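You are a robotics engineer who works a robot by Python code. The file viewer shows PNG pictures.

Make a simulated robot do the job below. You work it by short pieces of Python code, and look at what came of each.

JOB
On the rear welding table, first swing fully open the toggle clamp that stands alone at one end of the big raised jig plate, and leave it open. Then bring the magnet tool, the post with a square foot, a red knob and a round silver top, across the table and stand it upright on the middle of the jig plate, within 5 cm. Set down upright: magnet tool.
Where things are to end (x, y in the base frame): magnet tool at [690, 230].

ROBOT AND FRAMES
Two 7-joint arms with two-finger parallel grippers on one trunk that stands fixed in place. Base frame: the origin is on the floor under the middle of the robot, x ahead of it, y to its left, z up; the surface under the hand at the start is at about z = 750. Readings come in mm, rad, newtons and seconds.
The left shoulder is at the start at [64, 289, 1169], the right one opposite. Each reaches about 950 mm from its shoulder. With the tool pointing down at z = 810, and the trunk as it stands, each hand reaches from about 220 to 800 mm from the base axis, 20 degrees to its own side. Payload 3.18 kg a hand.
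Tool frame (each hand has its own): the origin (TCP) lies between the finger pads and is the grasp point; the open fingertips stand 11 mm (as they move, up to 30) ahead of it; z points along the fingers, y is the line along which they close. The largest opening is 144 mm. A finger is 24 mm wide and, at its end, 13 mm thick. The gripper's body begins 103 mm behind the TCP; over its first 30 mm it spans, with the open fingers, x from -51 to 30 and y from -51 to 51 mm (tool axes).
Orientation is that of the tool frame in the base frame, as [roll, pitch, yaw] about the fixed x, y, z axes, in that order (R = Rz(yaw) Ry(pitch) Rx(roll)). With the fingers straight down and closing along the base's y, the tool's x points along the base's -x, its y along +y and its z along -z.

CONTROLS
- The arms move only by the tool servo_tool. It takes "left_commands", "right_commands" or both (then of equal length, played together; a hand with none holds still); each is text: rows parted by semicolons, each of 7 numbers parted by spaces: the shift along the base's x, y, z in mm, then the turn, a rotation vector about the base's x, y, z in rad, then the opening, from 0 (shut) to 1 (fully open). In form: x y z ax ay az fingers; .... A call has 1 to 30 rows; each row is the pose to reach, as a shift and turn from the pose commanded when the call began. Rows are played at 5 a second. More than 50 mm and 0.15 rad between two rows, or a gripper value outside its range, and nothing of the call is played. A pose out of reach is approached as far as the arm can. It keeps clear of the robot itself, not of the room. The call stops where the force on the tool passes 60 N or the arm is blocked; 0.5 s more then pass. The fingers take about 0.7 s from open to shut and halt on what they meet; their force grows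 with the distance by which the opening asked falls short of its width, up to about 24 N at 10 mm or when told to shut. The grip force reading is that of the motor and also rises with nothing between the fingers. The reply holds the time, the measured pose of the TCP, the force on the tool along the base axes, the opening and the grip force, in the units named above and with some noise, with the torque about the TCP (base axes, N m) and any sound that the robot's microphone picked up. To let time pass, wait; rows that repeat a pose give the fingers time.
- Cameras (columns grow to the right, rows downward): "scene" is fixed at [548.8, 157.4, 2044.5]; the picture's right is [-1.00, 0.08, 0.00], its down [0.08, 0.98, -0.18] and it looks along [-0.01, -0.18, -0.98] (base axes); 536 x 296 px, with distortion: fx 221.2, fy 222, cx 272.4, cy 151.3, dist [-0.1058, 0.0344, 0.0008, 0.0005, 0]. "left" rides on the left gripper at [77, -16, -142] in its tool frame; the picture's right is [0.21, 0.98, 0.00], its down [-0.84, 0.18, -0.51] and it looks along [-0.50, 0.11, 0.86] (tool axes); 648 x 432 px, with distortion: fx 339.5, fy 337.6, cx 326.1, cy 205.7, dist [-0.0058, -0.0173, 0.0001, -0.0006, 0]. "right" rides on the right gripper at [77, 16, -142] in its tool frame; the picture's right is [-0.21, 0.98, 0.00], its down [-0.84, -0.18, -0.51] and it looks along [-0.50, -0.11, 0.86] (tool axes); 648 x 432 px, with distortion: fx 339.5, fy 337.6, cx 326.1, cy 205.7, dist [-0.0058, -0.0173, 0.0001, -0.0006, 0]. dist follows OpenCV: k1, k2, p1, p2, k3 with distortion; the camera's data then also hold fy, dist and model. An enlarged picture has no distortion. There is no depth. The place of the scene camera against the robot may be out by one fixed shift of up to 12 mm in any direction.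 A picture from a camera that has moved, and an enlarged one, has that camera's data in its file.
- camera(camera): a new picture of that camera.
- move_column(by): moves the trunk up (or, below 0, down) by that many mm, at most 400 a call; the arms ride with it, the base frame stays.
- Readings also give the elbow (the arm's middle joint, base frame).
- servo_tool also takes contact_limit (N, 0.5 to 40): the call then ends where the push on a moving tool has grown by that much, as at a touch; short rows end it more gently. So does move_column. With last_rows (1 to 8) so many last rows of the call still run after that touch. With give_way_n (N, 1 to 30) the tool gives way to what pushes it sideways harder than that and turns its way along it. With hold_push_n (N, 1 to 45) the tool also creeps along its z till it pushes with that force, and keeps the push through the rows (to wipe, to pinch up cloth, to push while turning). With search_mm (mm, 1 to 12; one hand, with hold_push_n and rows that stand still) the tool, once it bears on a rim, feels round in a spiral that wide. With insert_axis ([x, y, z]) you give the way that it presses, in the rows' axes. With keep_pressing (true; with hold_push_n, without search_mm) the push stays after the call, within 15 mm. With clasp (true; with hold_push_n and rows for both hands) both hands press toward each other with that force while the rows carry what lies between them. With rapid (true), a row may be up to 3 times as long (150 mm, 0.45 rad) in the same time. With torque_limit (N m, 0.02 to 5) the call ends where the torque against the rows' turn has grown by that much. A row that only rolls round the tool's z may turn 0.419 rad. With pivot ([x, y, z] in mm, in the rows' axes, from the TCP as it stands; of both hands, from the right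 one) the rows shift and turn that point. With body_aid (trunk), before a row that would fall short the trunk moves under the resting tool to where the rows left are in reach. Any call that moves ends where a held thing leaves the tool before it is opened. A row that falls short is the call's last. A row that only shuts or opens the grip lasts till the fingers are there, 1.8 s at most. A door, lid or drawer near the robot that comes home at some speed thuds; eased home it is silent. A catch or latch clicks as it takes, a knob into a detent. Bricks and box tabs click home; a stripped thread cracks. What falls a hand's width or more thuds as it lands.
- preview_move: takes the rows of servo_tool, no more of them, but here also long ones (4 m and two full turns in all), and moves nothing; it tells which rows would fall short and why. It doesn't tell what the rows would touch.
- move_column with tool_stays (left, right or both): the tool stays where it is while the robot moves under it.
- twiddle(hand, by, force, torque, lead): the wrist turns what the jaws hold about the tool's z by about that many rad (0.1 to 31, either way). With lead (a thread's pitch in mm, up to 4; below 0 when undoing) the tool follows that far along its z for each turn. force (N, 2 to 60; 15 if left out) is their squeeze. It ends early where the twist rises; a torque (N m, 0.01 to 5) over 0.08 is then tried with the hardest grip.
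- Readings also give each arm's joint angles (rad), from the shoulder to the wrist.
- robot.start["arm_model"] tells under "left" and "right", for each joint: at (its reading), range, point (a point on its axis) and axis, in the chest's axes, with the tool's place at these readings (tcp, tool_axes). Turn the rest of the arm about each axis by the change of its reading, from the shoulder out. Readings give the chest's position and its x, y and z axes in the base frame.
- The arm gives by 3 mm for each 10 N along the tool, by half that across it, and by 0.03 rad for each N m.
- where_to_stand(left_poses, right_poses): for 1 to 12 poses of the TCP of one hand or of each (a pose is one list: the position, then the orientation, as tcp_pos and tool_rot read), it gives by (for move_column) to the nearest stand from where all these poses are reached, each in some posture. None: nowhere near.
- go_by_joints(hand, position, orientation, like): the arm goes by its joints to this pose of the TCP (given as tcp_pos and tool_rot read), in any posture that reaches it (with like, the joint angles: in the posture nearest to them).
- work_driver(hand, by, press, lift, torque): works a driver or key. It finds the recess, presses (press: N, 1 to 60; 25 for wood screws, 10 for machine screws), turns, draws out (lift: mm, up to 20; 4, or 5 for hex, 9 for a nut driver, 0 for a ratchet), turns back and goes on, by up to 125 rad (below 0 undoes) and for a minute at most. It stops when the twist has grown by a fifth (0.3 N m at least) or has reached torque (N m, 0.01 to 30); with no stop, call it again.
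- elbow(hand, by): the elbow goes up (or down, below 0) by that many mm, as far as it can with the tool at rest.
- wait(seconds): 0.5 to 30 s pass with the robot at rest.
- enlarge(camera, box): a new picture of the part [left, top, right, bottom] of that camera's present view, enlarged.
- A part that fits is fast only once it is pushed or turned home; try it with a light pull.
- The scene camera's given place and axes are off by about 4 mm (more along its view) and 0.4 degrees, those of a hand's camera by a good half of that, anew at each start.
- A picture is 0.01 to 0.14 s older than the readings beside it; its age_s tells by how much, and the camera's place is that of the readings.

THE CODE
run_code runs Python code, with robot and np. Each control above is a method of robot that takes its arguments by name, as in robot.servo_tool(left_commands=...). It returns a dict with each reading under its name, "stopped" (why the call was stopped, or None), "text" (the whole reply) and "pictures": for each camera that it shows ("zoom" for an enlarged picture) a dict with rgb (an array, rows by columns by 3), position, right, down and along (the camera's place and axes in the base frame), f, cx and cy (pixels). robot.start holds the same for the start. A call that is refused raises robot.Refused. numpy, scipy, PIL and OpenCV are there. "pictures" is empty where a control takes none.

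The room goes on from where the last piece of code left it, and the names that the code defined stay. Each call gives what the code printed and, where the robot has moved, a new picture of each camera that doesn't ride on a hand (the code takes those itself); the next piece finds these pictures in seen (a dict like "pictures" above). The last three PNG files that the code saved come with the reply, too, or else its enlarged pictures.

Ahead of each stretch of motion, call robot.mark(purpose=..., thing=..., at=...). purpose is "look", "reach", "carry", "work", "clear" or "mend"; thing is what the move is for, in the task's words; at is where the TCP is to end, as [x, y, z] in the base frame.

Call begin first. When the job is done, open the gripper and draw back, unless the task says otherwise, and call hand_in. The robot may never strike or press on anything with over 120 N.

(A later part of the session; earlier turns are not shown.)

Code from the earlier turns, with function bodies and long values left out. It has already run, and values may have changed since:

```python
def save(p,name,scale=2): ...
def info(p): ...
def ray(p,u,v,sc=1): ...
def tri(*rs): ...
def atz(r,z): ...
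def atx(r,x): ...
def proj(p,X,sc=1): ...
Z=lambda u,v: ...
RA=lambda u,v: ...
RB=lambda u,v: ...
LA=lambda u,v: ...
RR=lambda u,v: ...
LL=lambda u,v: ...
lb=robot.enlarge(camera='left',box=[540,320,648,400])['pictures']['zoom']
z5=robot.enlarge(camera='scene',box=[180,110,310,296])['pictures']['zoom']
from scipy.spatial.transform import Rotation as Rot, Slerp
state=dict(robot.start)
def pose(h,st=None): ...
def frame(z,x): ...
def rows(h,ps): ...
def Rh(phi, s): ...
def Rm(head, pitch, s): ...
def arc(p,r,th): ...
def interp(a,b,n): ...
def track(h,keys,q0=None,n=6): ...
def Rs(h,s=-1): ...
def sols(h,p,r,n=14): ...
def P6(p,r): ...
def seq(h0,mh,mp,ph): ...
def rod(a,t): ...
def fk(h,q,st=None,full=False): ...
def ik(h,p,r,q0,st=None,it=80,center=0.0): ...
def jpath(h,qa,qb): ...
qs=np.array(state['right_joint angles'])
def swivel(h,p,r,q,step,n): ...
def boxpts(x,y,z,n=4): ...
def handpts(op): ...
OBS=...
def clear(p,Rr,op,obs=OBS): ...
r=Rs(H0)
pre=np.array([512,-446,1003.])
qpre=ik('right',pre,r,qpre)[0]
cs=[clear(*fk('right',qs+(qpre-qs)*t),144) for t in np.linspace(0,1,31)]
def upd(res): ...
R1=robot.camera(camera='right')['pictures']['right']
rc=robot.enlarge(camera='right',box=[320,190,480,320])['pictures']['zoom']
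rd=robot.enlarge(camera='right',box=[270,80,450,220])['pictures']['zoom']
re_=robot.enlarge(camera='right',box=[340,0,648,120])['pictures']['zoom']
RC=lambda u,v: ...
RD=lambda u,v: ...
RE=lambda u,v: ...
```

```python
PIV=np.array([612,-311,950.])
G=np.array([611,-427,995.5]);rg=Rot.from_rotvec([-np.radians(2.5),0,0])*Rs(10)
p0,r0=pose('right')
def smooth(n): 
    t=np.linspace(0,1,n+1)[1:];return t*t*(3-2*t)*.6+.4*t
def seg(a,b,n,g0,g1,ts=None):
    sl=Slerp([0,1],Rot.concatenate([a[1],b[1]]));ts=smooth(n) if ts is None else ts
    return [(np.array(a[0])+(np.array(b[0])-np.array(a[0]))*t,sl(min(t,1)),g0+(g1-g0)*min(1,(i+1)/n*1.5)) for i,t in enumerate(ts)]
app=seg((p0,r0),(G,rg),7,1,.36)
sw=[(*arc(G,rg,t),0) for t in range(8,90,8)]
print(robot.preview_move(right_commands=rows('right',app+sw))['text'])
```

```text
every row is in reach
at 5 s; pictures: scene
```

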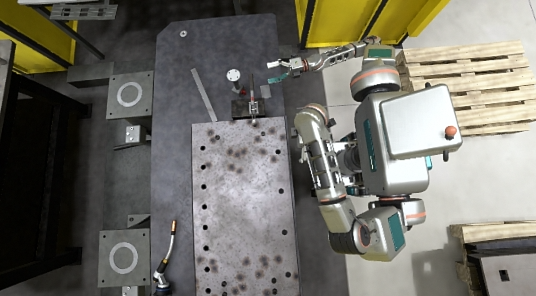

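```python
def go(right=None,left=None,**kw):
    a={}
    if right: a['right_commands']=rows('right',right)
    if left: a['left_commands']=rows('left',left)
    res=robot.servo_tool(**a,**kw)
    for k,v in res.items():
        if k!='pictures': state[k]=v
    print('stopped:',res['stopped'])
    print('\n'.join(l for l in res['text'].split('\n') if (left or not l.startswith('left_')) and not l.startswith('chest axes')))
    return res
res=go(app+[(G,rg,0)])
R2=robot.camera(camera='right')['pictures']['right'];save(R2,'R2.png')
```

```text
stopped: None
clock: 7.1
right_tcp_pos: [611.9, -426.4, 998.1]
right_tool_rot: [-1.571, -0.052, -1.393]
right_force: [1.5, -0.1, 4.6]
right_ft_torque: [-0.41, -0.04, 0.03]
right_opening: 14.3
right_grasp_force: 23.9
right_joint angles: [-0.152, 1.007, 0.038, 2.143, -0.063, -0.36, -0.401]
right_elbow: [54.8, -597.2, 972.2]
right joints allow a turn about the tool's z of: [4.712, -3.665]
trunk travel left (down, up): [-250.0, 119.0]
chest position: [43.3, 1.0, 1170.5]
at 7 s; pictures: scene, R2.png
```

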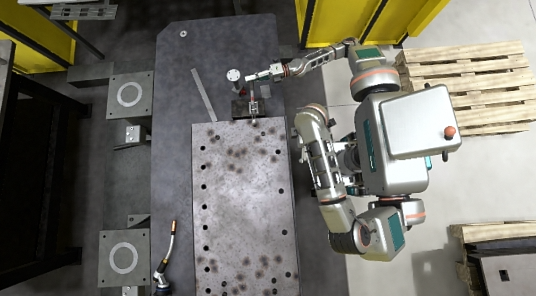

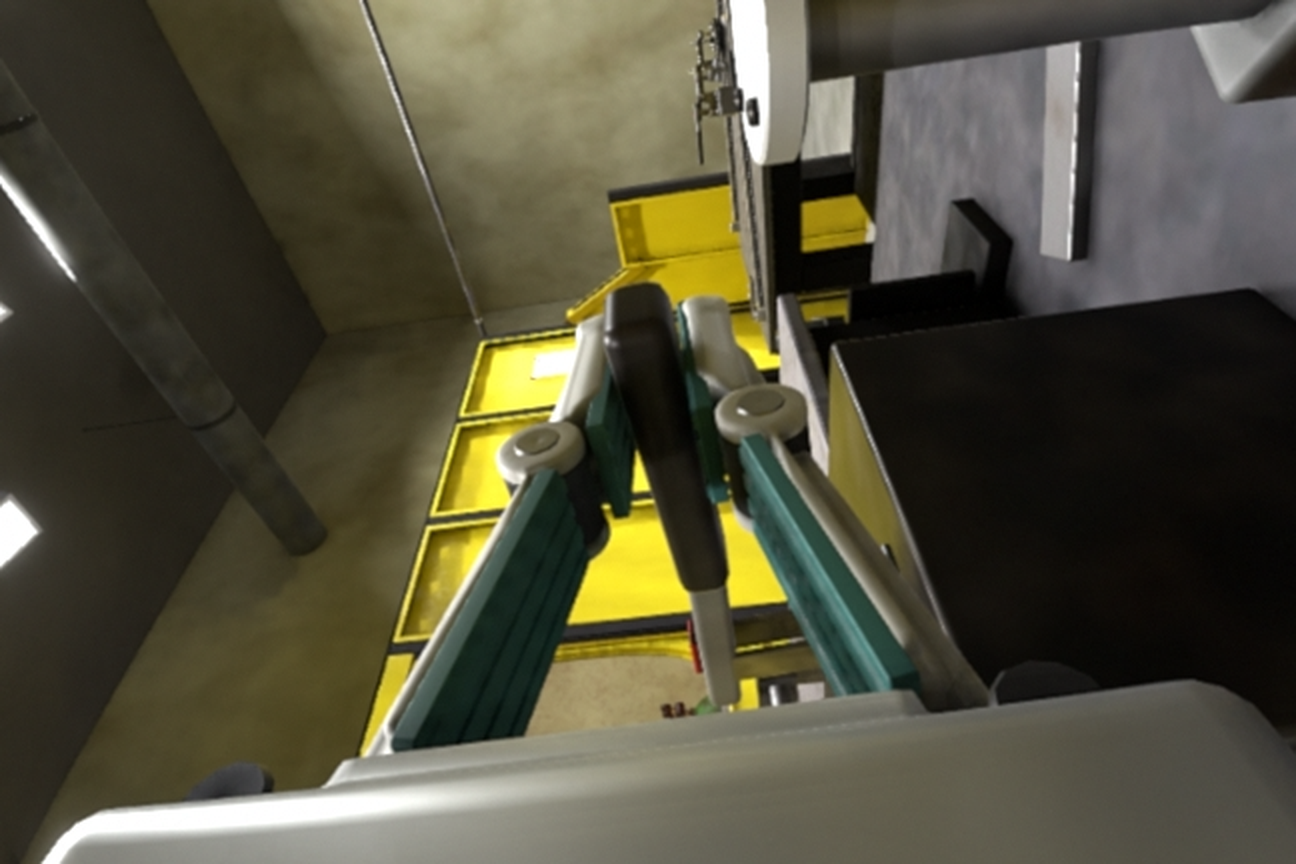

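```python
cmd={'right':(G.copy(),rg),'left':pose('left')}
def rows(h,ps):
    p0,r0=cmd[h];out=[]
    for p,r,g in ps:
        out.append(' '.join('%.2f'%v for v in (np.array(p)-p0))+' '+' '.join('%.4f'%v for v in (r*r0.inv()).as_rotvec())+' %.3f'%g)
    return '; '.join(out)
_go=go
def go(right=None,left=None,**kw):
    res=_go(right,left,**kw)
    for h,ps in(('right',right),('left',left)):
        if ps: cmd[h]=pose(h) if res['stopped'] else (np.array(ps[-1][0],float),ps[-1][1])
    return res
PIV=np.array([612,-311,951.])
G1=np.array([611.3,-426.7,997.5]);rg1=Rot.from_rotvec([-np.radians(3.2),0,0])*Rs(10)
robot.mark(purpose='work',thing='toggle clamp handle',at=arc(G1,rg1,62)[0].round().tolist())
res=go([(*arc(G1,rg1,t),0) for t in (1.5,4,8,12,17,22,27,32,37,42,46)],contact_limit=25)
z6=robot.enlarge(camera='scene',box=[228,68,288,128])['pictures']['zoom'];save(z6,'z6.png',2)
R3=robot.camera(camera='right')['pictures']['right'];save(R3,'R3.png')
la2=robot.enlarge(camera='left',box=[0,130,225,280])['pictures']['zoom'];save(la2,'la2.png')
def ang():
    p,_=pose('right');a=p-PIV;b=G1-PIV
    return np.degrees(np.arctan2(a[2],-a[1])-np.arctan2(b[2],-b[1])),np.hypot(a[1],a[2]),np.hypot(b[1],b[2])
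print(ang())
```

```text
stopped: None
clock: 12.1
right_tcp_pos: [611.7, -360.1, 1063.6]
right_tool_rot: [-1.781, -0.851, -1.295]
right_force: [-2.5, 0.0, -11.6]
right_ft_torque: [-0.37, 0.25, 0.12]
right_opening: 14.3
right_grasp_force: 23.9
right_joint angles: [0.422, 1.26, -0.468, 2.367, 0.309, -0.969, -0.929]
right_elbow: [135.5, -630.8, 1061.7]
right joints allow a turn about the tool's z of: [3.84, -2.269]
trunk travel left (down, up): [-250.0, 119.0]
chest position: [44.7, -0.2, 1169.2]
(np.float64(44.54479498198849), np.float64(122.83961087531978), np.float64(124.69458689133221))
at 12 s; pictures: scene, z6.png, R3.png, la2.png
```

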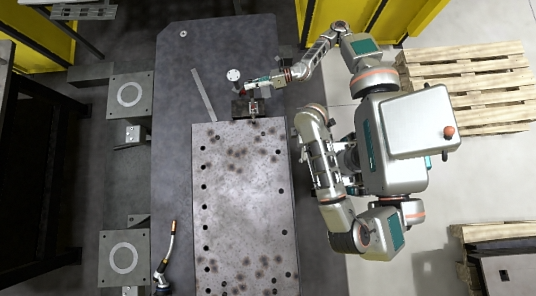

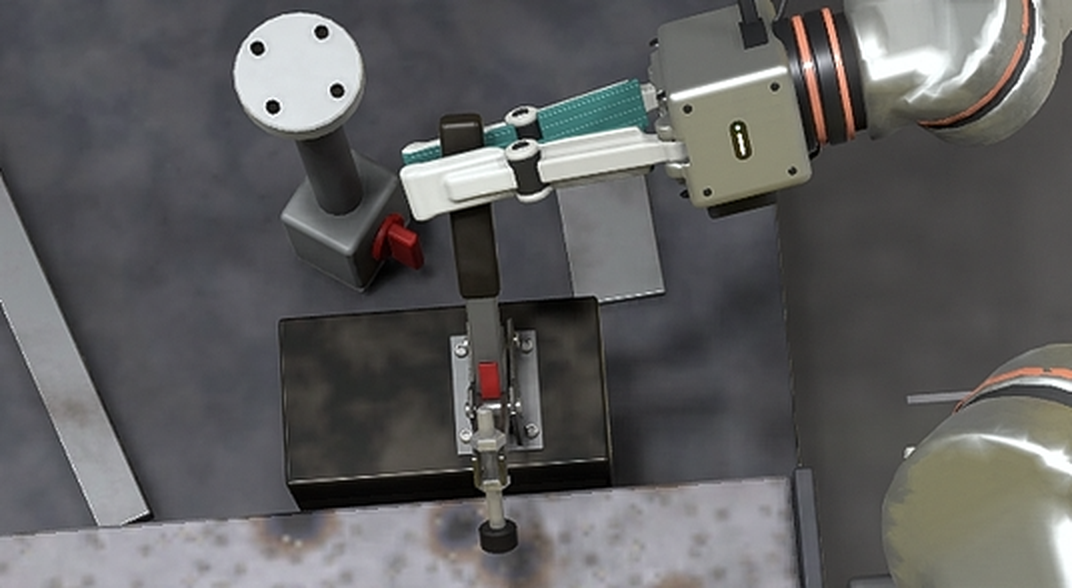

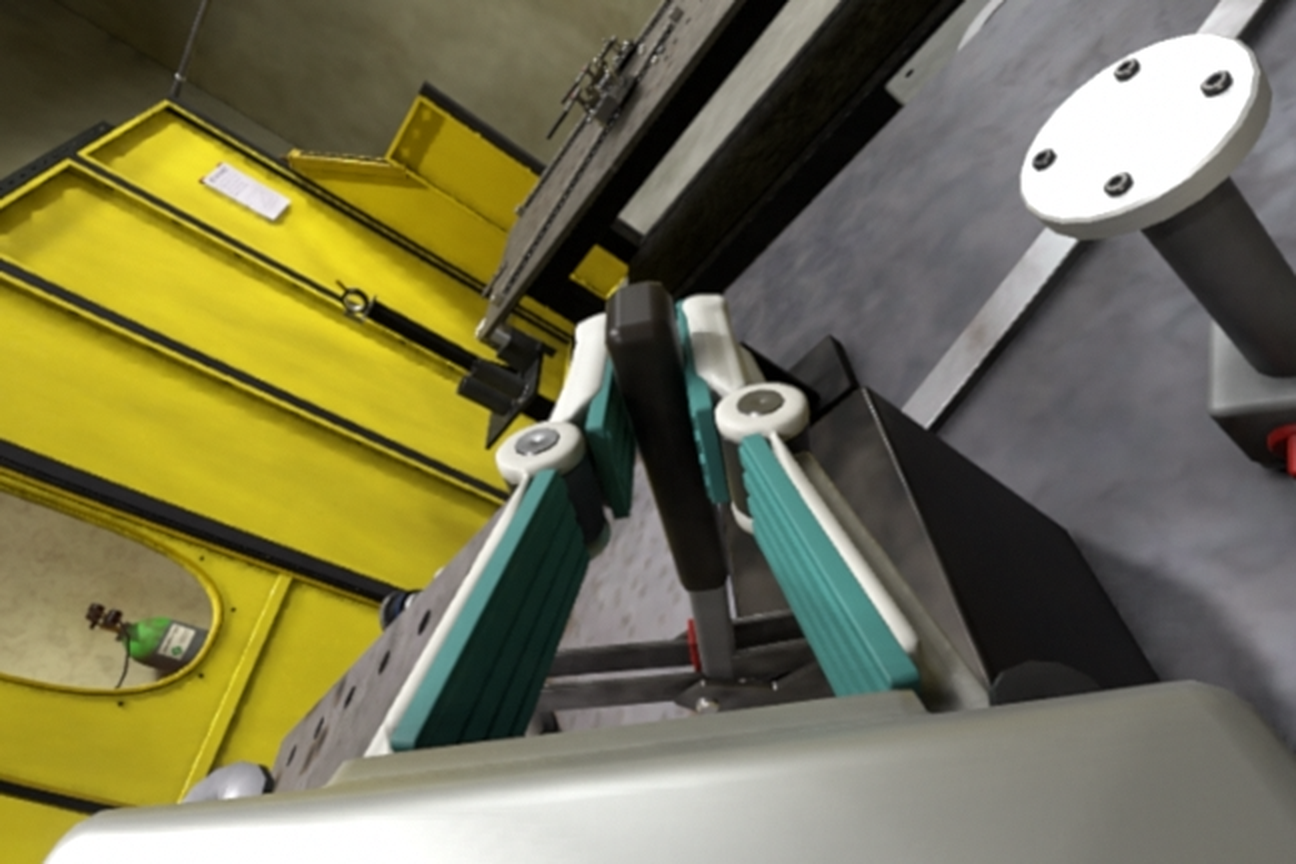

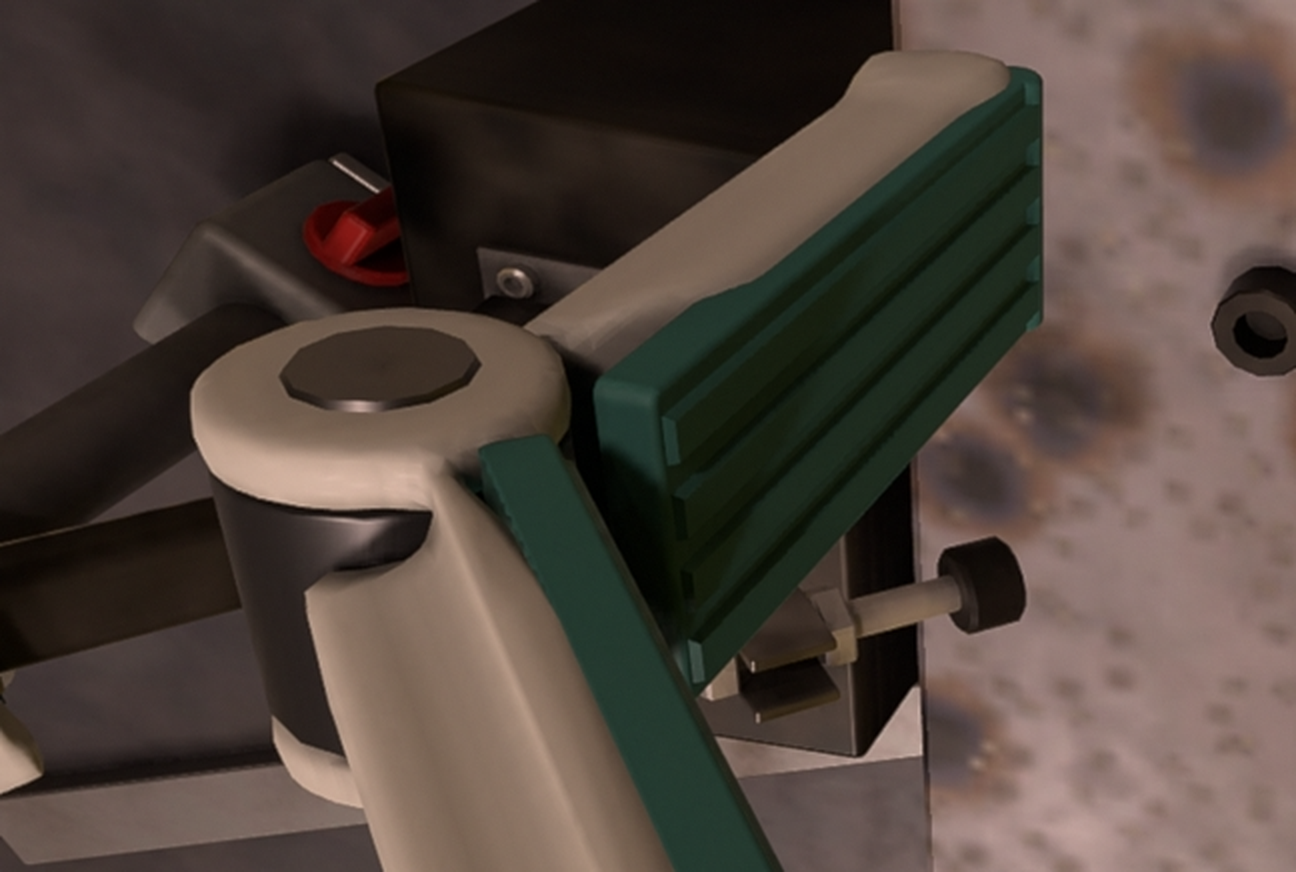

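```python
pa,rra=np.array([611.9,-426.4,998.1]),Rot.from_euler('xyz',[-1.571,-0.052,-1.393]);pb,rrb=pose('right')
rv=(rrb*rra.inv()).as_rotvec();print(np.degrees(rv))
Q=Rot.from_rotvec([rv[0],0,0]).as_matrix()[1:,1:]
pv=np.linalg.solve(np.eye(2)-Q,pb[1:]-Q@pa[1:]);print(pv)
print('pad',tri(ray(z6,498,540,2),ray(la2,995,580,2)))
PIV=np.array([612,(pv[0]-311)/2,(pv[1]+951)/2]);print(PIV)
pc=pb+0.0
ths=[2,4,6,8]+list(np.arange(9.3,43,1.3))
print(len(ths))
res=go([(*arc(pc,cmd['right'][1],t),0) for t in ths[:30]],contact_limit=12)
PIV0=PIV.copy();print(np.degrees((pose('right')[1]*rra.inv()).as_rotvec()))
z6=robot.enlarge(camera='scene',box=[228,68,288,128])['pictures']['zoom'];save(z6,'z6.png',2)
R3=robot.camera(camera='right')['pictures']['right'];save(R3,'R3.png')
la2=robot.enlarge(camera='left',box=[0,160,225,310])['pictures']['zoom'];save(la2,'la2.png')
```

```text
[-46.92100636   0.57887426  -0.09418979]
[-317.78794316  954.46626918]
pad (array([ 613.1, -184.9,  992. ]), [3.9, 3.9])
[ 612.         -314.39397158  952.73313459]
30
stopped: stopped in row 9 (right hand): the force on the tool changed by as much as was asked; the commanded pose now lies on the row's line, as far along as the tool got
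clock: 14.4
right_tcp_pos: [612.8, -340.9, 1069.5]
right_tool_rot: [-1.851, -1.004, -1.254]
right_force: [-3.4, -0.9, -6.2]
right_ft_torque: [0.48, 0.07, 0.01]
right_opening: 14.3
right_grasp_force: 23.8
right_joint angles: [0.538, 1.183, -0.555, 2.396, 0.374, -1.141, -1.082]
right_elbow: [157.0, -621.2, 1041.4]
right joints allow a turn about the tool's z of: [3.491, -2.094]
trunk travel left (down, up): [-249.0, 120.0]
chest position: [44.3, -0.4, 1169.2]
stopped in row 9 (right hand): the force on the tool changed by as much as was asked; the commanded pose now lies on the row's line, as far along as the tool got
[-55.9980206    0.69226967  -1.07507457]
at 14 s; pictures: scene, z6.png, R3.png, la2.png
```

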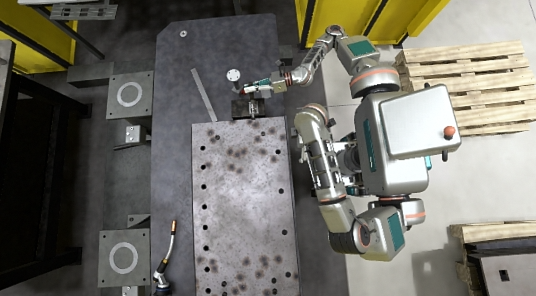

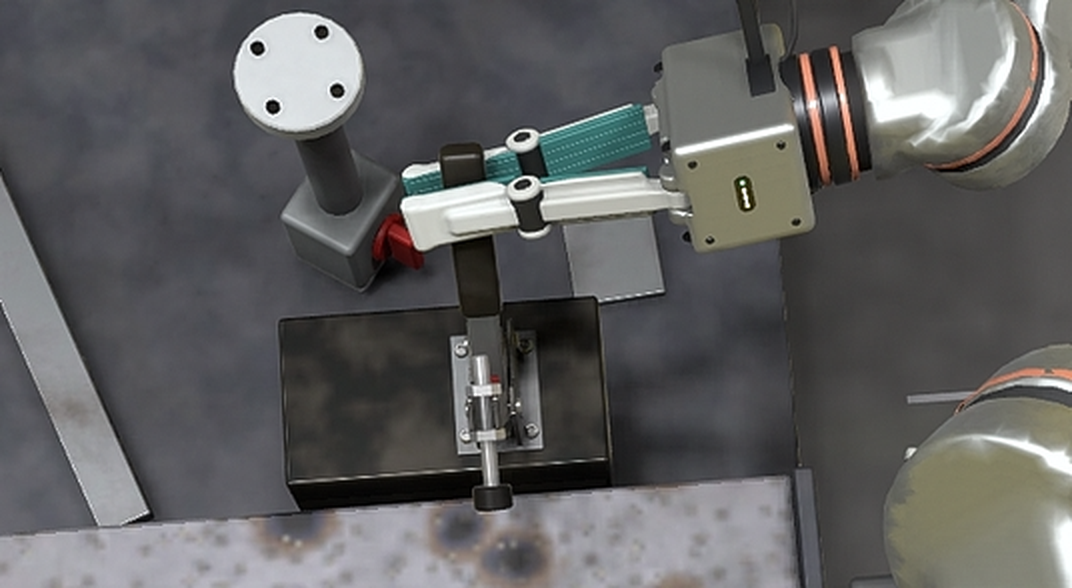

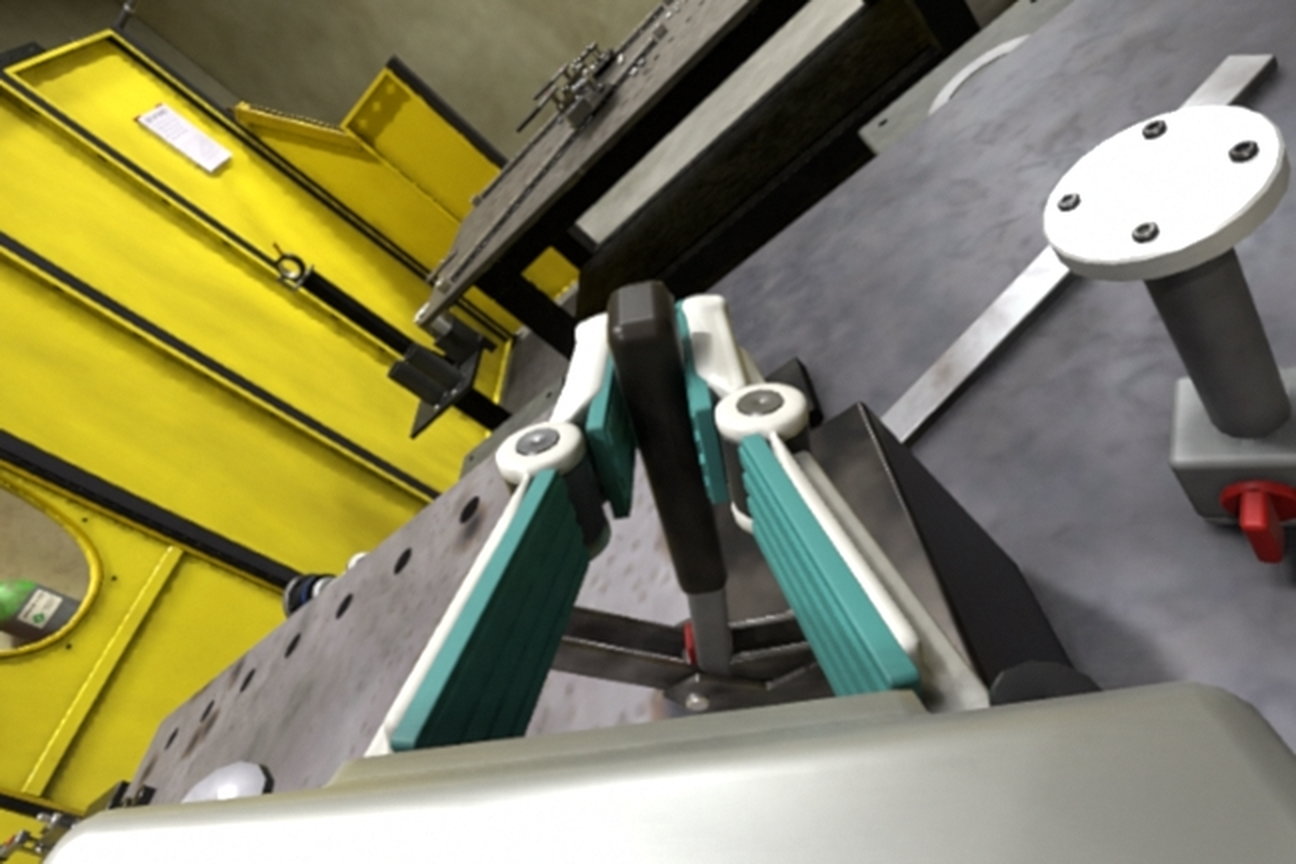

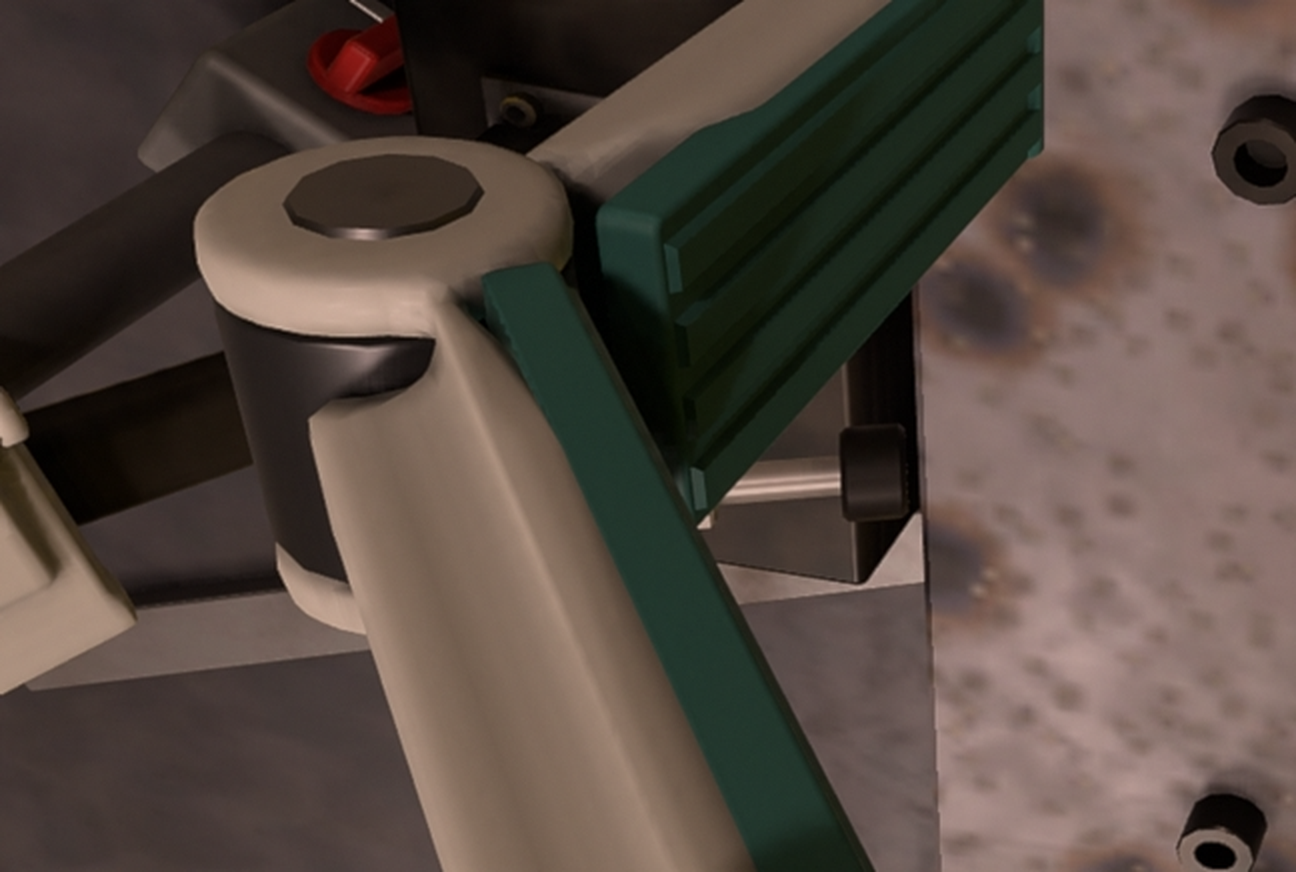

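```python
X,_=tri(ray(z6,492,498,2),ray(la2,872,472,2));print(X,_)
z7=robot.enlarge(camera='scene',box=[238,88,272,122])['pictures']['zoom'];save(z7,'z7.png',3)
rf=robot.enlarge(camera='right',box=[250,270,450,370])['pictures']['zoom'];save(rf,'rf.png')
print('closed pad',tri(RC(842,703),RA(895,170),LA(1050,430)))
P2=np.array([612,-265,972.])
for Y in (np.array([612,-197,928.]),np.array([613.1,-184.9,992]),X): d=Y-P2;print(np.degrees(np.arctan2(d[2],d[1])),np.hypot(d[1],d[2]))
```

```text
[ 612.5 -198.6 1020.2] [4.3, 4.3]
closed pad (array([ 610.6, -196.6,  931.3]), [3.0, 0.9, 2.7])
-32.9052429229879 80.99382692526635
14.0194115707864 82.55913032487685
35.97603309462113 82.04998476538557
at 14 s; pictures: z7.png, rf.png
```

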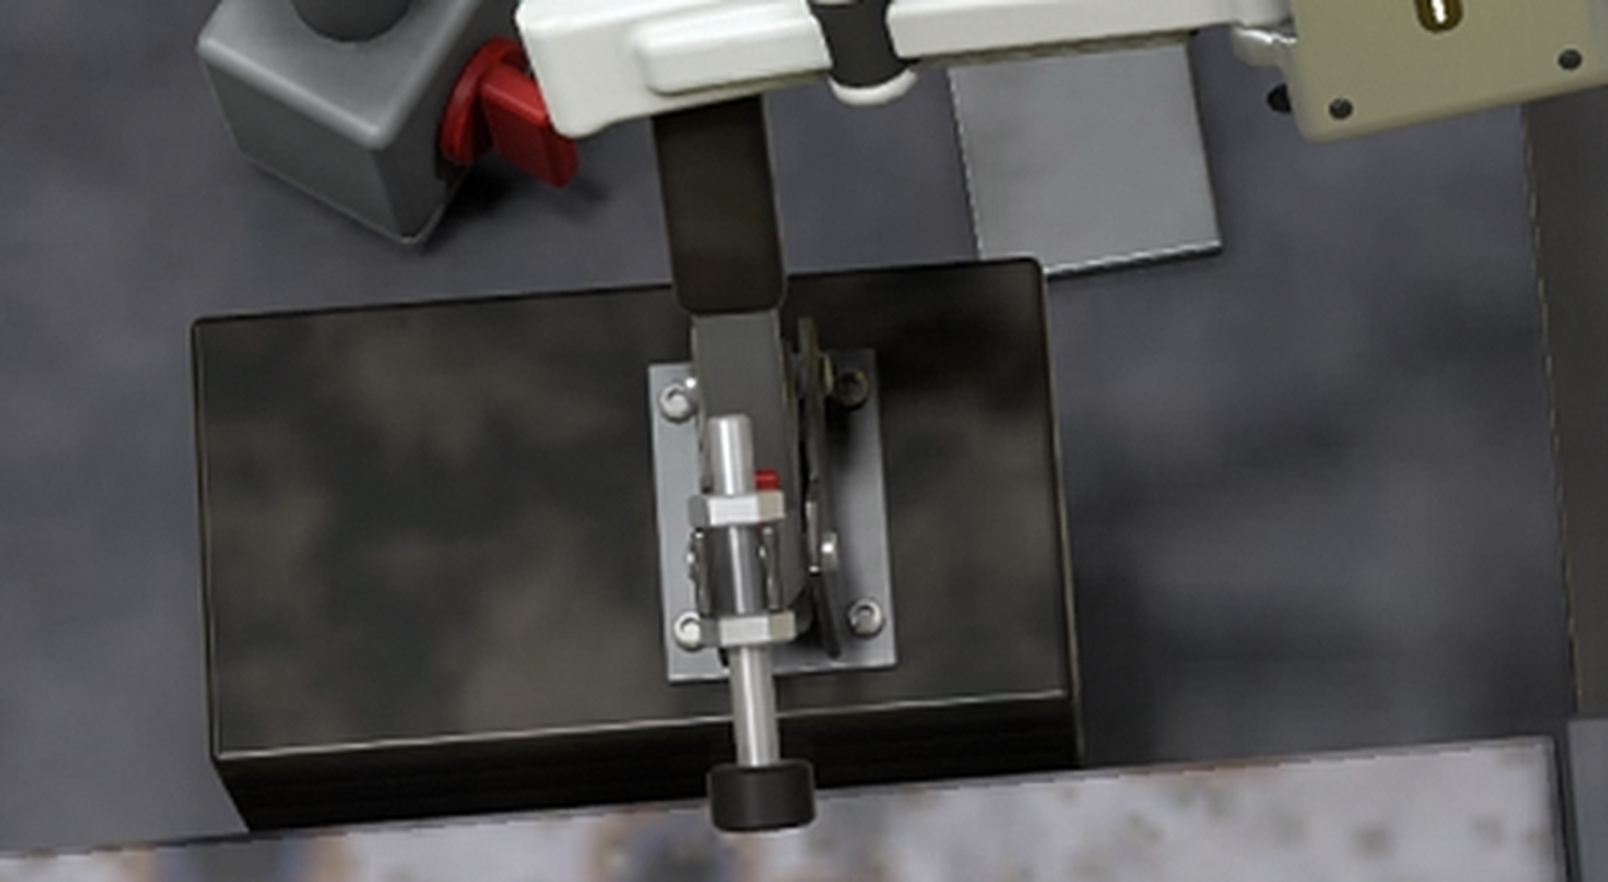

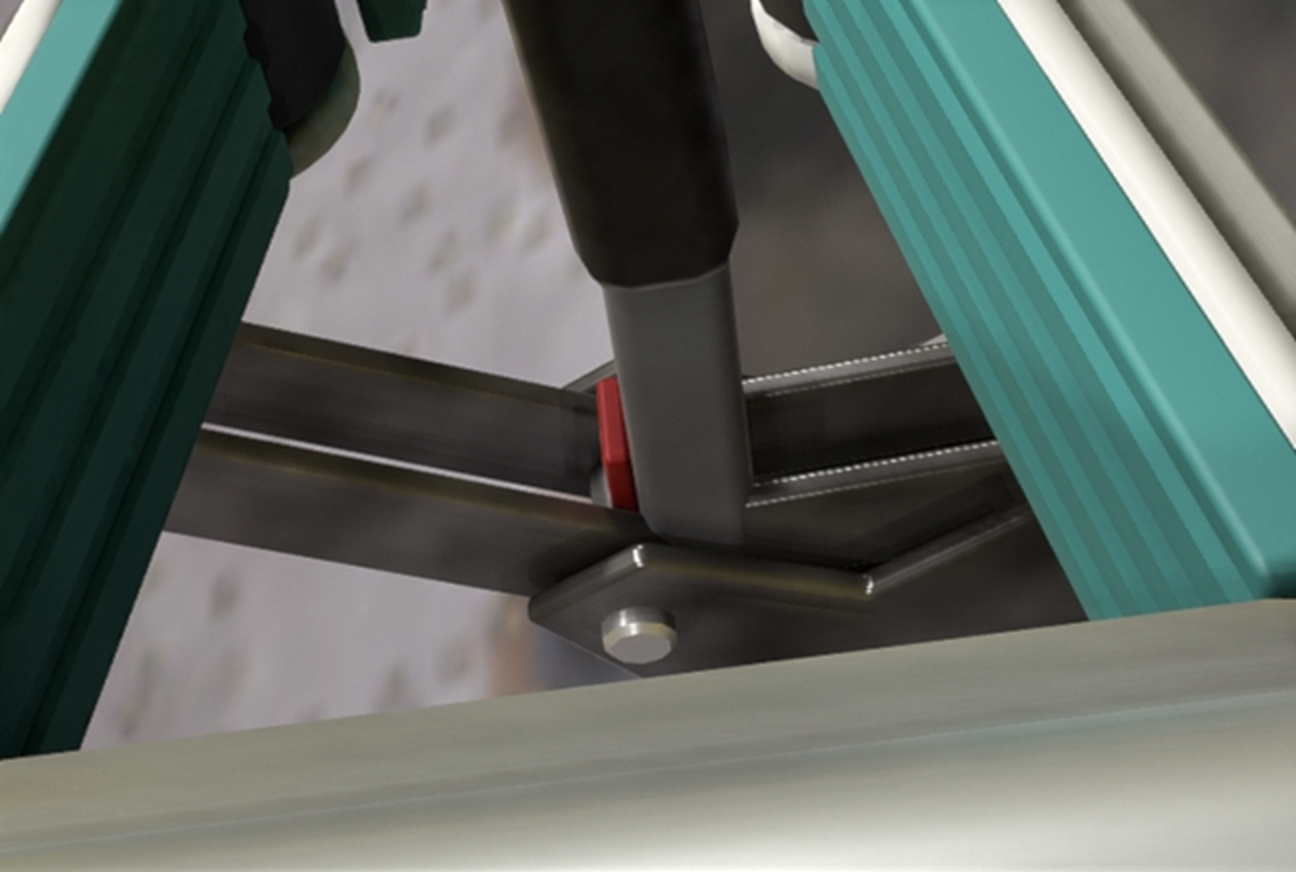

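```python
PIV=np.array([612,-311.5,951.])
pc,rcur=pose('right')
res=go([(*arc(pc,rcur,t),0) for t in np.arange(1,21)*0.8],contact_limit=18)
print(np.degrees((pose('right')[1]*rra.inv()).as_rotvec()))
z6=robot.enlarge(camera='scene',box=[228,68,288,128])['pictures']['zoom'];save(z6,'z6.png',2)
la2=robot.enlarge(camera='left',box=[0,160,225,310])['pictures']['zoom'];save(la2,'la2.png')
```

```text
stopped: stopped in row 7 (right hand): the force on the tool changed by as much as was asked; the commanded pose now lies on the row's line, as far along as the tool got
clock: 16.3
right_tcp_pos: [612.8, -340.7, 1069.4]
right_tool_rot: [-1.874, -1.044, -1.24]
right_force: [-3.1, -5.4, -9.1]
right_ft_torque: [0.53, -0.01, -0.22]
right_opening: 15.5
right_grasp_force: 23.8
right_joint angles: [0.555, 1.175, -0.571, 2.4, 0.38, -1.173, -1.114]
right_elbow: [156.9, -617.5, 1043.5]
right joints allow a turn about the tool's z of: [3.491, -2.094]
trunk travel left (down, up): [-249.0, 120.0]
chest position: [43.0, -0.7, 1169.6]
stopped in row 7 (right hand): the force on the tool changed by as much as was asked; the commanded pose now lies on the row's line, as far along as the tool got
[-58.38611353   0.7574637   -1.43067575]
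at 16 s; pictures: scene, z6.png, la2.png
```

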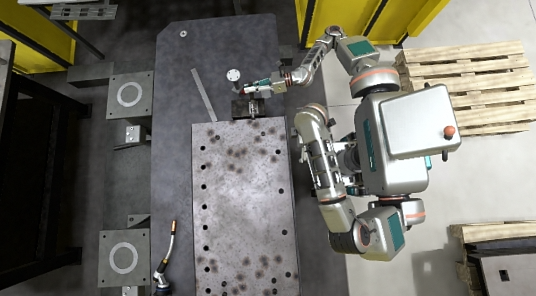

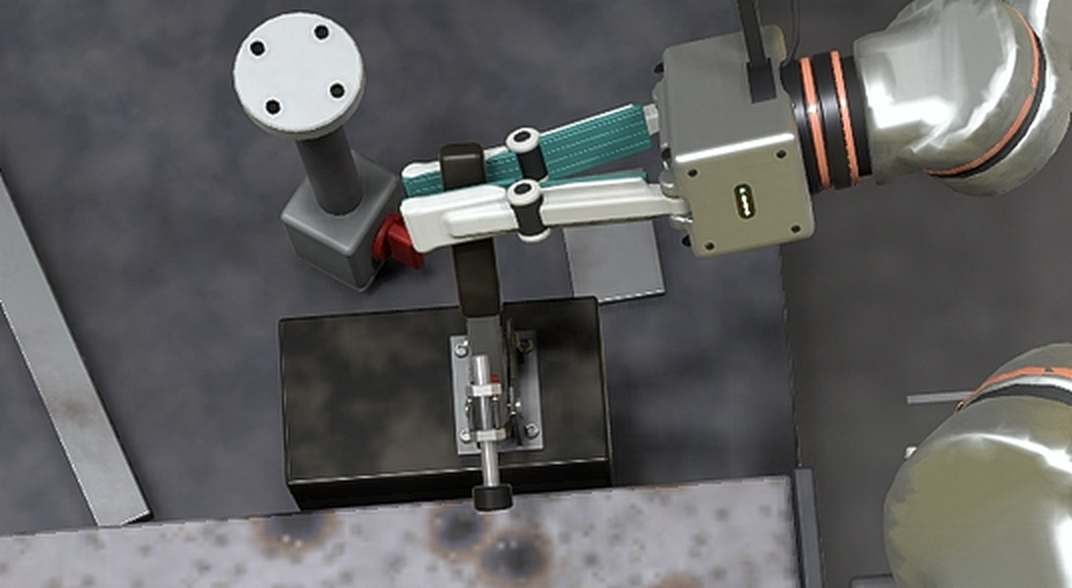

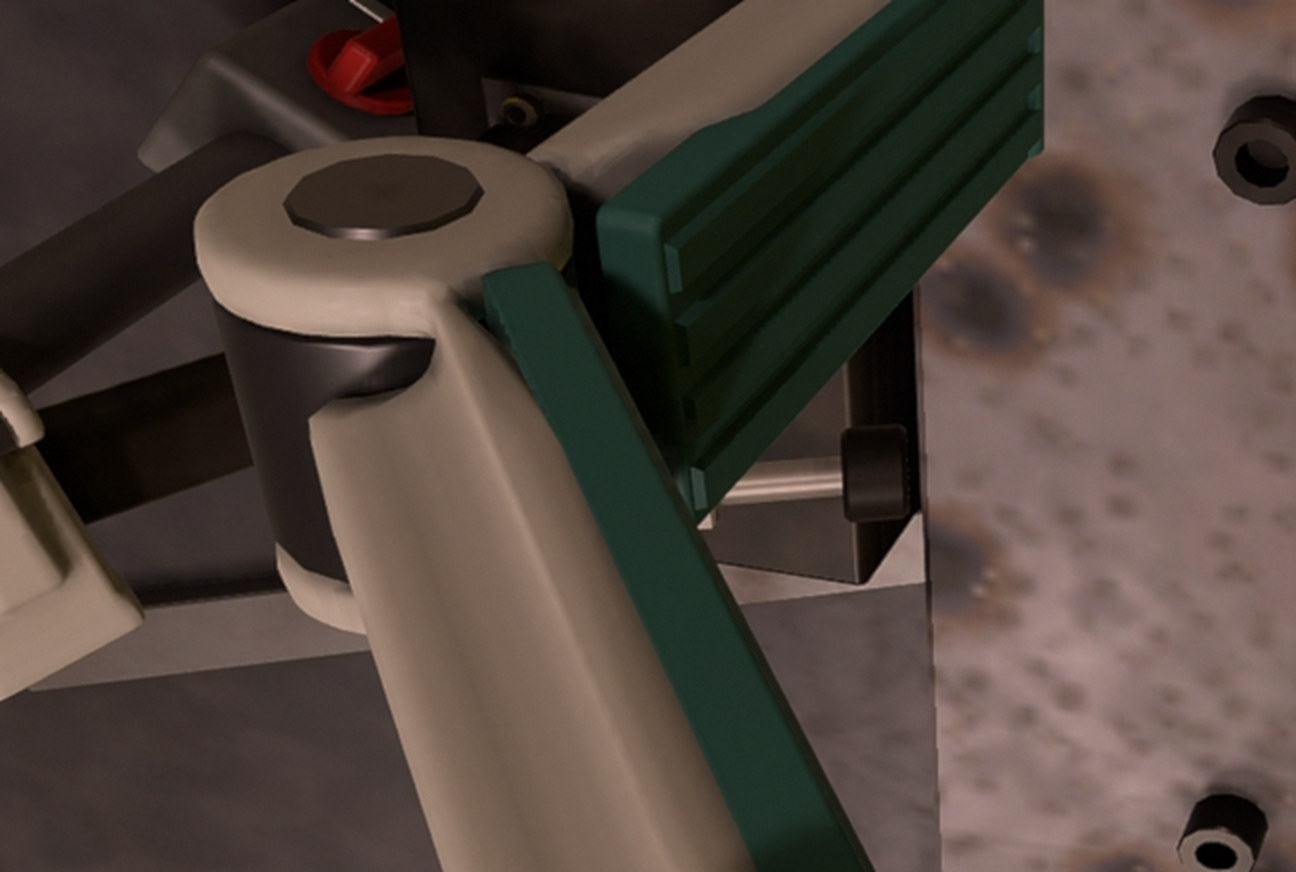

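```python
R3f=lambda u,v:ray(R3,u,v,2)
sc=[tri(R3f(1145,231),RB(388,579),RE(82,290)),tri(R3f(1243,151),RB(212,639),RE(50,90)),tri(R3f(1155,128),RB(282,778)),tri(R3f(1069,201),RB(452,720))]
print(sc,np.mean([s[0] for s in sc],0))
print('post base centre',atz(R3f(1250,412),808),atz(RB(305,335),808))
print('post edges',atx(RE(150,88),709),atx(RE(168,250),709))
M=np.array([709.5,-478,900.]);rm=Rm(3,20,1);zm=rm.apply([0,0,1])
pc,rcur=pose('right');cmd['right']=(pc,rcur)
out=np.array([0,-0.53,0.85])
C1=pc+out*52+np.array([-22,0,0])
clr=[(pc,rcur,.32)]+seg((pc,rcur),(C1,rcur),4,.32,.32)
from scipy.interpolate import CubicSpline
def path(keys,n,g=None,ease=True):
    P=np.array([k[0] for k in keys],float);Rr=Rot.concatenate([k[1] for k in keys])
    d=np.r_[0,np.cumsum(np.maximum(np.linalg.norm(np.diff(P,axis=0),axis=1),[150*(Rr[i+1]*Rr[i].inv()).magnitude() for i in range(len(P)-1)]))];d/=d[-1]
    from scipy.interpolate import PchipInterpolator
    cs=PchipInterpolator(d,P);sl=Slerp(d,Rr);gs=[k[2] for k in keys]
    ts=smooth(n) if ease else np.linspace(0,1,n+1)[1:];ts=np.clip(ts,0,1)
    return [(cs(t),sl(t),float(np.interp(t,d,gs))) for t in ts]
def steps(h,ps):
    P=[cmd[h][0]]+[p[0] for p in ps];Rr=[cmd[h][1]]+[p[1] for p in ps]
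    return round(max(np.linalg.norm(P[i+1]-P[i]) for i in range(len(ps))),1),round(max((Rr[i+1]*Rr[i].inv()).magnitude() for i in range(len(ps))),3)
mid=Slerp([0,1],Rot.concatenate([rcur,rm]))
PRE=M-105*zm
rch=path([(C1,rcur,.32),(np.array([582,-440,1090.]),mid(.35),.4),(np.array([585,-480,1000.]),mid(.85),.55),(PRE,rm,.58)],14)
pl,rl=pose('left');cmd['left']=(pl,rl)
lft=path([(pl,rl,1),(np.array([400,400,1210.]),Rot.from_rotvec([0,0,0.0])*rl,1)],14)
fin=seg((PRE,rm),(M,rm),6,.58,.58)
print(robot.preview_move(right_commands=rows('right',clr+rch+fin),left_commands=rows('left',[(pl,rl,1)]*5+lft+[lft[-1]]*6))['text'])
OBS2=dict(OBS);OBS2.pop('handle');OBS2.pop('clamp');OBS2['clampopen']=((590,634),(-325,-185),(930,1065))
hp=np.array([[612,-341,1069.]])+np.linspace(-90,22,30)[:,None]*out
for p,r_,g in clr[1:]+rch:
    X=handpts(g*144)@r_.as_matrix().T+p
    print(p.round(),round(np.linalg.norm(X[:,None]-hp[None],axis=2).min()),{k:round(v) for k,v in clear(p,r_.as_matrix(),g*144,OBS2).items()})
```

```text
[(array([ 686.4, -464.3,  962.1]), [1.9, 2.2, 0.6]), (array([ 692.2, -499.9,  962.8]), [1.8, 1.8, 0.0]), (array([ 729.1, -493.3,  962.4]), [2.1, 2.1]), (array([ 722.6, -457.1,  961.9]), [2.0, 2.0])] [ 707.575 -478.65   962.3  ]
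post base centre [ 709.5 -480.6  808. ] [ 711.  -476.4  808. ]
post edges [ 709.  -493.4  941.5] [ 709.  -462.6  940.9]
left hand would fall short: row 16, 17, 18, 19, 20, 21, 22, 23, 24, 25 (row 16: joint 7 at its end (1 is at the shoulder); short by 6.0 mm and 0.017 rad; another posture of the arm reaches the last pose; with body_aid the robot looks for a place from which the rows are in reach)
[ 609. -346. 1078.] 22 {'block': 106, 'plate': 141, 'magnet': 104, 'table': 259, 'clampopen': 10}
[ 602. -354. 1092.] 24 {'block': 123, 'plate': 157, 'magnet': 113, 'table': 273, 'clampopen': 23}
[ 595. -363. 1105.] 23 {'block': 140, 'plate': 173, 'magnet': 124, 'table': 287, 'clampopen': 38}
[ 591. -368. 1114.] 26 {'block': 151, 'plate': 183, 'magnet': 132, 'table': 295, 'clampopen': 48}
[ 589. -379. 1113.] 22 {'block': 157, 'plate': 188, 'magnet': 130, 'table': 296, 'clampopen': 51}
[ 587. -393. 1110.] 22 {'block': 163, 'plate': 192, 'magnet': 127, 'table': 295, 'clampopen': 54}
[ 585. -410. 1106.] 24 {'block': 167, 'plate': 196, 'magnet': 124, 'table': 293, 'clampopen': 59}
[ 583. -427. 1098.] 32 {'block': 166, 'plate': 200, 'magnet': 119, 'table': 289, 'clampopen': 66}
[ 582. -441. 1089.] 43 {'block': 160, 'plate': 203, 'magnet': 112, 'table': 284, 'clampopen': 73}
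[ 582. -453. 1075.] 56 {'block': 148, 'plate': 204, 'magnet': 101, 'table': 274, 'clampopen': 80}
[ 583. -465. 1054.] 69 {'block': 132, 'plate': 202, 'magnet': 86, 'table': 258, 'clampopen': 89}
[ 583. -474. 1031.] 84 {'block': 115, 'plate': 201, 'magnet': 71, 'table': 240, 'clampopen': 96}
[ 585. -479. 1008.] 99 {'block': 100, 'plate': 195, 'magnet': 61, 'table': 222, 'clampopen': 99}
[ 587. -481.  989.] 107 {'block': 89, 'plate': 189, 'magnet': 53, 'table': 206, 'clampopen': 100}
[ 593. -482.  971.] 113 {'block': 81, 'plate': 186, 'magnet': 43, 'table': 190, 'clampopen': 98}
[ 600. -483.  956.] 117 {'block': 76, 'plate': 184, 'magnet': 34, 'table': 176, 'clampopen': 96}
[ 606. -483.  944.] 121 {'block': 74, 'plate': 184, 'magnet': 28, 'table': 165, 'clampopen': 94}
[ 611. -483.  936.] 124 {'block': 74, 'plate': 183, 'magnet': 23, 'table': 157, 'clampopen': 93}
at 16 s; pictures: scene
```

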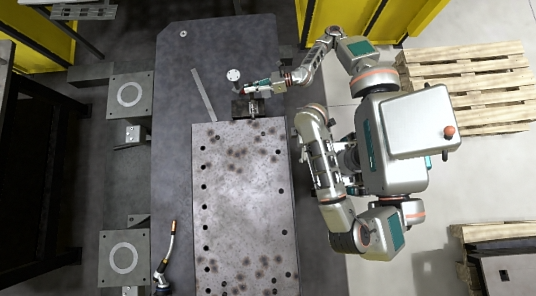

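```python
M=np.array([709,-478.5,898.]);PRE=M-108*zm
C1=pc+out*58+np.array([-30,0,0])
clr=[(pc,rcur,.32)]+seg((pc,rcur),(C1,rcur),4,.32,.32)
rch=path([(C1,rcur,.32),(np.array([576,-442,1100.]),mid(.35),.4),(np.array([582,-480,1005.]),mid(.85),.55),(PRE,rm,.58)],14)
fin=seg((PRE,rm),(M,rm),6,.58,.58)
for yaw in (0.7,-0.7):
    lft=path([(pl,rl,1),(np.array([400,400,1210.]),Rot.from_rotvec([0,0,yaw])*rl,1)],14)
    print(yaw,robot.preview_move(right_commands=rows('right',clr+rch+fin),left_commands=rows('left',[(pl,rl,1)]*5+lft+[lft[-1]]*6))['text'])
print([round(np.linalg.norm((handpts(g*144)@r_.as_matrix().T+p)[:,None]-hp[None],axis=2).min()) for p,r_,g in clr[1:]+rch])
print(steps('right',clr+rch+fin),steps('left',lft))
```

```text
0.7 every row is in reach
-0.7 left hand would fall short: row 13, 14, 15, 16, 17, 18, 19, 20, 21, 22, 23, 24, 25 (row 13: joint 7 at its end (1 is at the shoulder); short by 29.0 mm and 0.052 rad; another posture of the arm reaches the last pose; with body_aid the robot looks for a place from which the rows are in reach)
[22, 24, 23, 30, 28, 30, 33, 41, 49, 59, 70, 84, 99, 108, 114, 119, 123, 126]
(np.float64(26.6), 0.061) (np.float64(40.7), 0.065)
at 16 s; pictures: scene
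```

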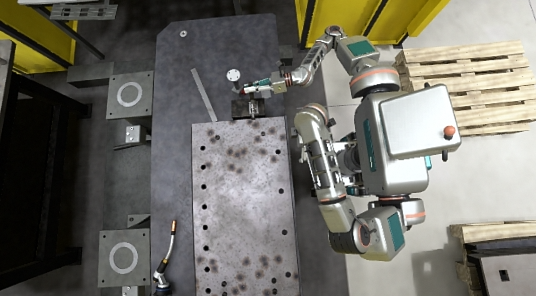

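```python
robot.mark(purpose='clear',thing='toggle clamp handle',at=C1.round().tolist())
res=go(clr)
z6=robot.enlarge(camera='scene',box=[228,68,288,128])['pictures']['zoom'];save(z6,'z6.png',2)
R4=robot.camera(camera='right')['pictures']['right'];save(R4,'R4.png')
la2=robot.enlarge(camera='left',box=[0,160,225,310])['pictures']['zoom'];save(la2,'la2.png')
```

```text
stopped: None
clock: 19.3
right_tcp_pos: [581.1, -370.4, 1119.5]
right_tool_rot: [-1.882, -1.057, -1.231]
right_force: [0.1, -1.0, -0.5]
right_ft_torque: [-0.03, 0.0, 0.04]
right_opening: 45.5
right_grasp_force: 0.1
right_joint angles: [0.548, 1.414, -0.466, 2.482, 0.508, -1.11, -1.038]
right_elbow: [120.0, -646.3, 1115.7]
right joints allow a turn about the tool's z of: [4.712, -1.92]
trunk travel left (down, up): [-249.0, 120.0]
chest position: [44.1, -0.6, 1169.7]
at 19 s; pictures: scene, z6.png, R4.png, la2.png
```

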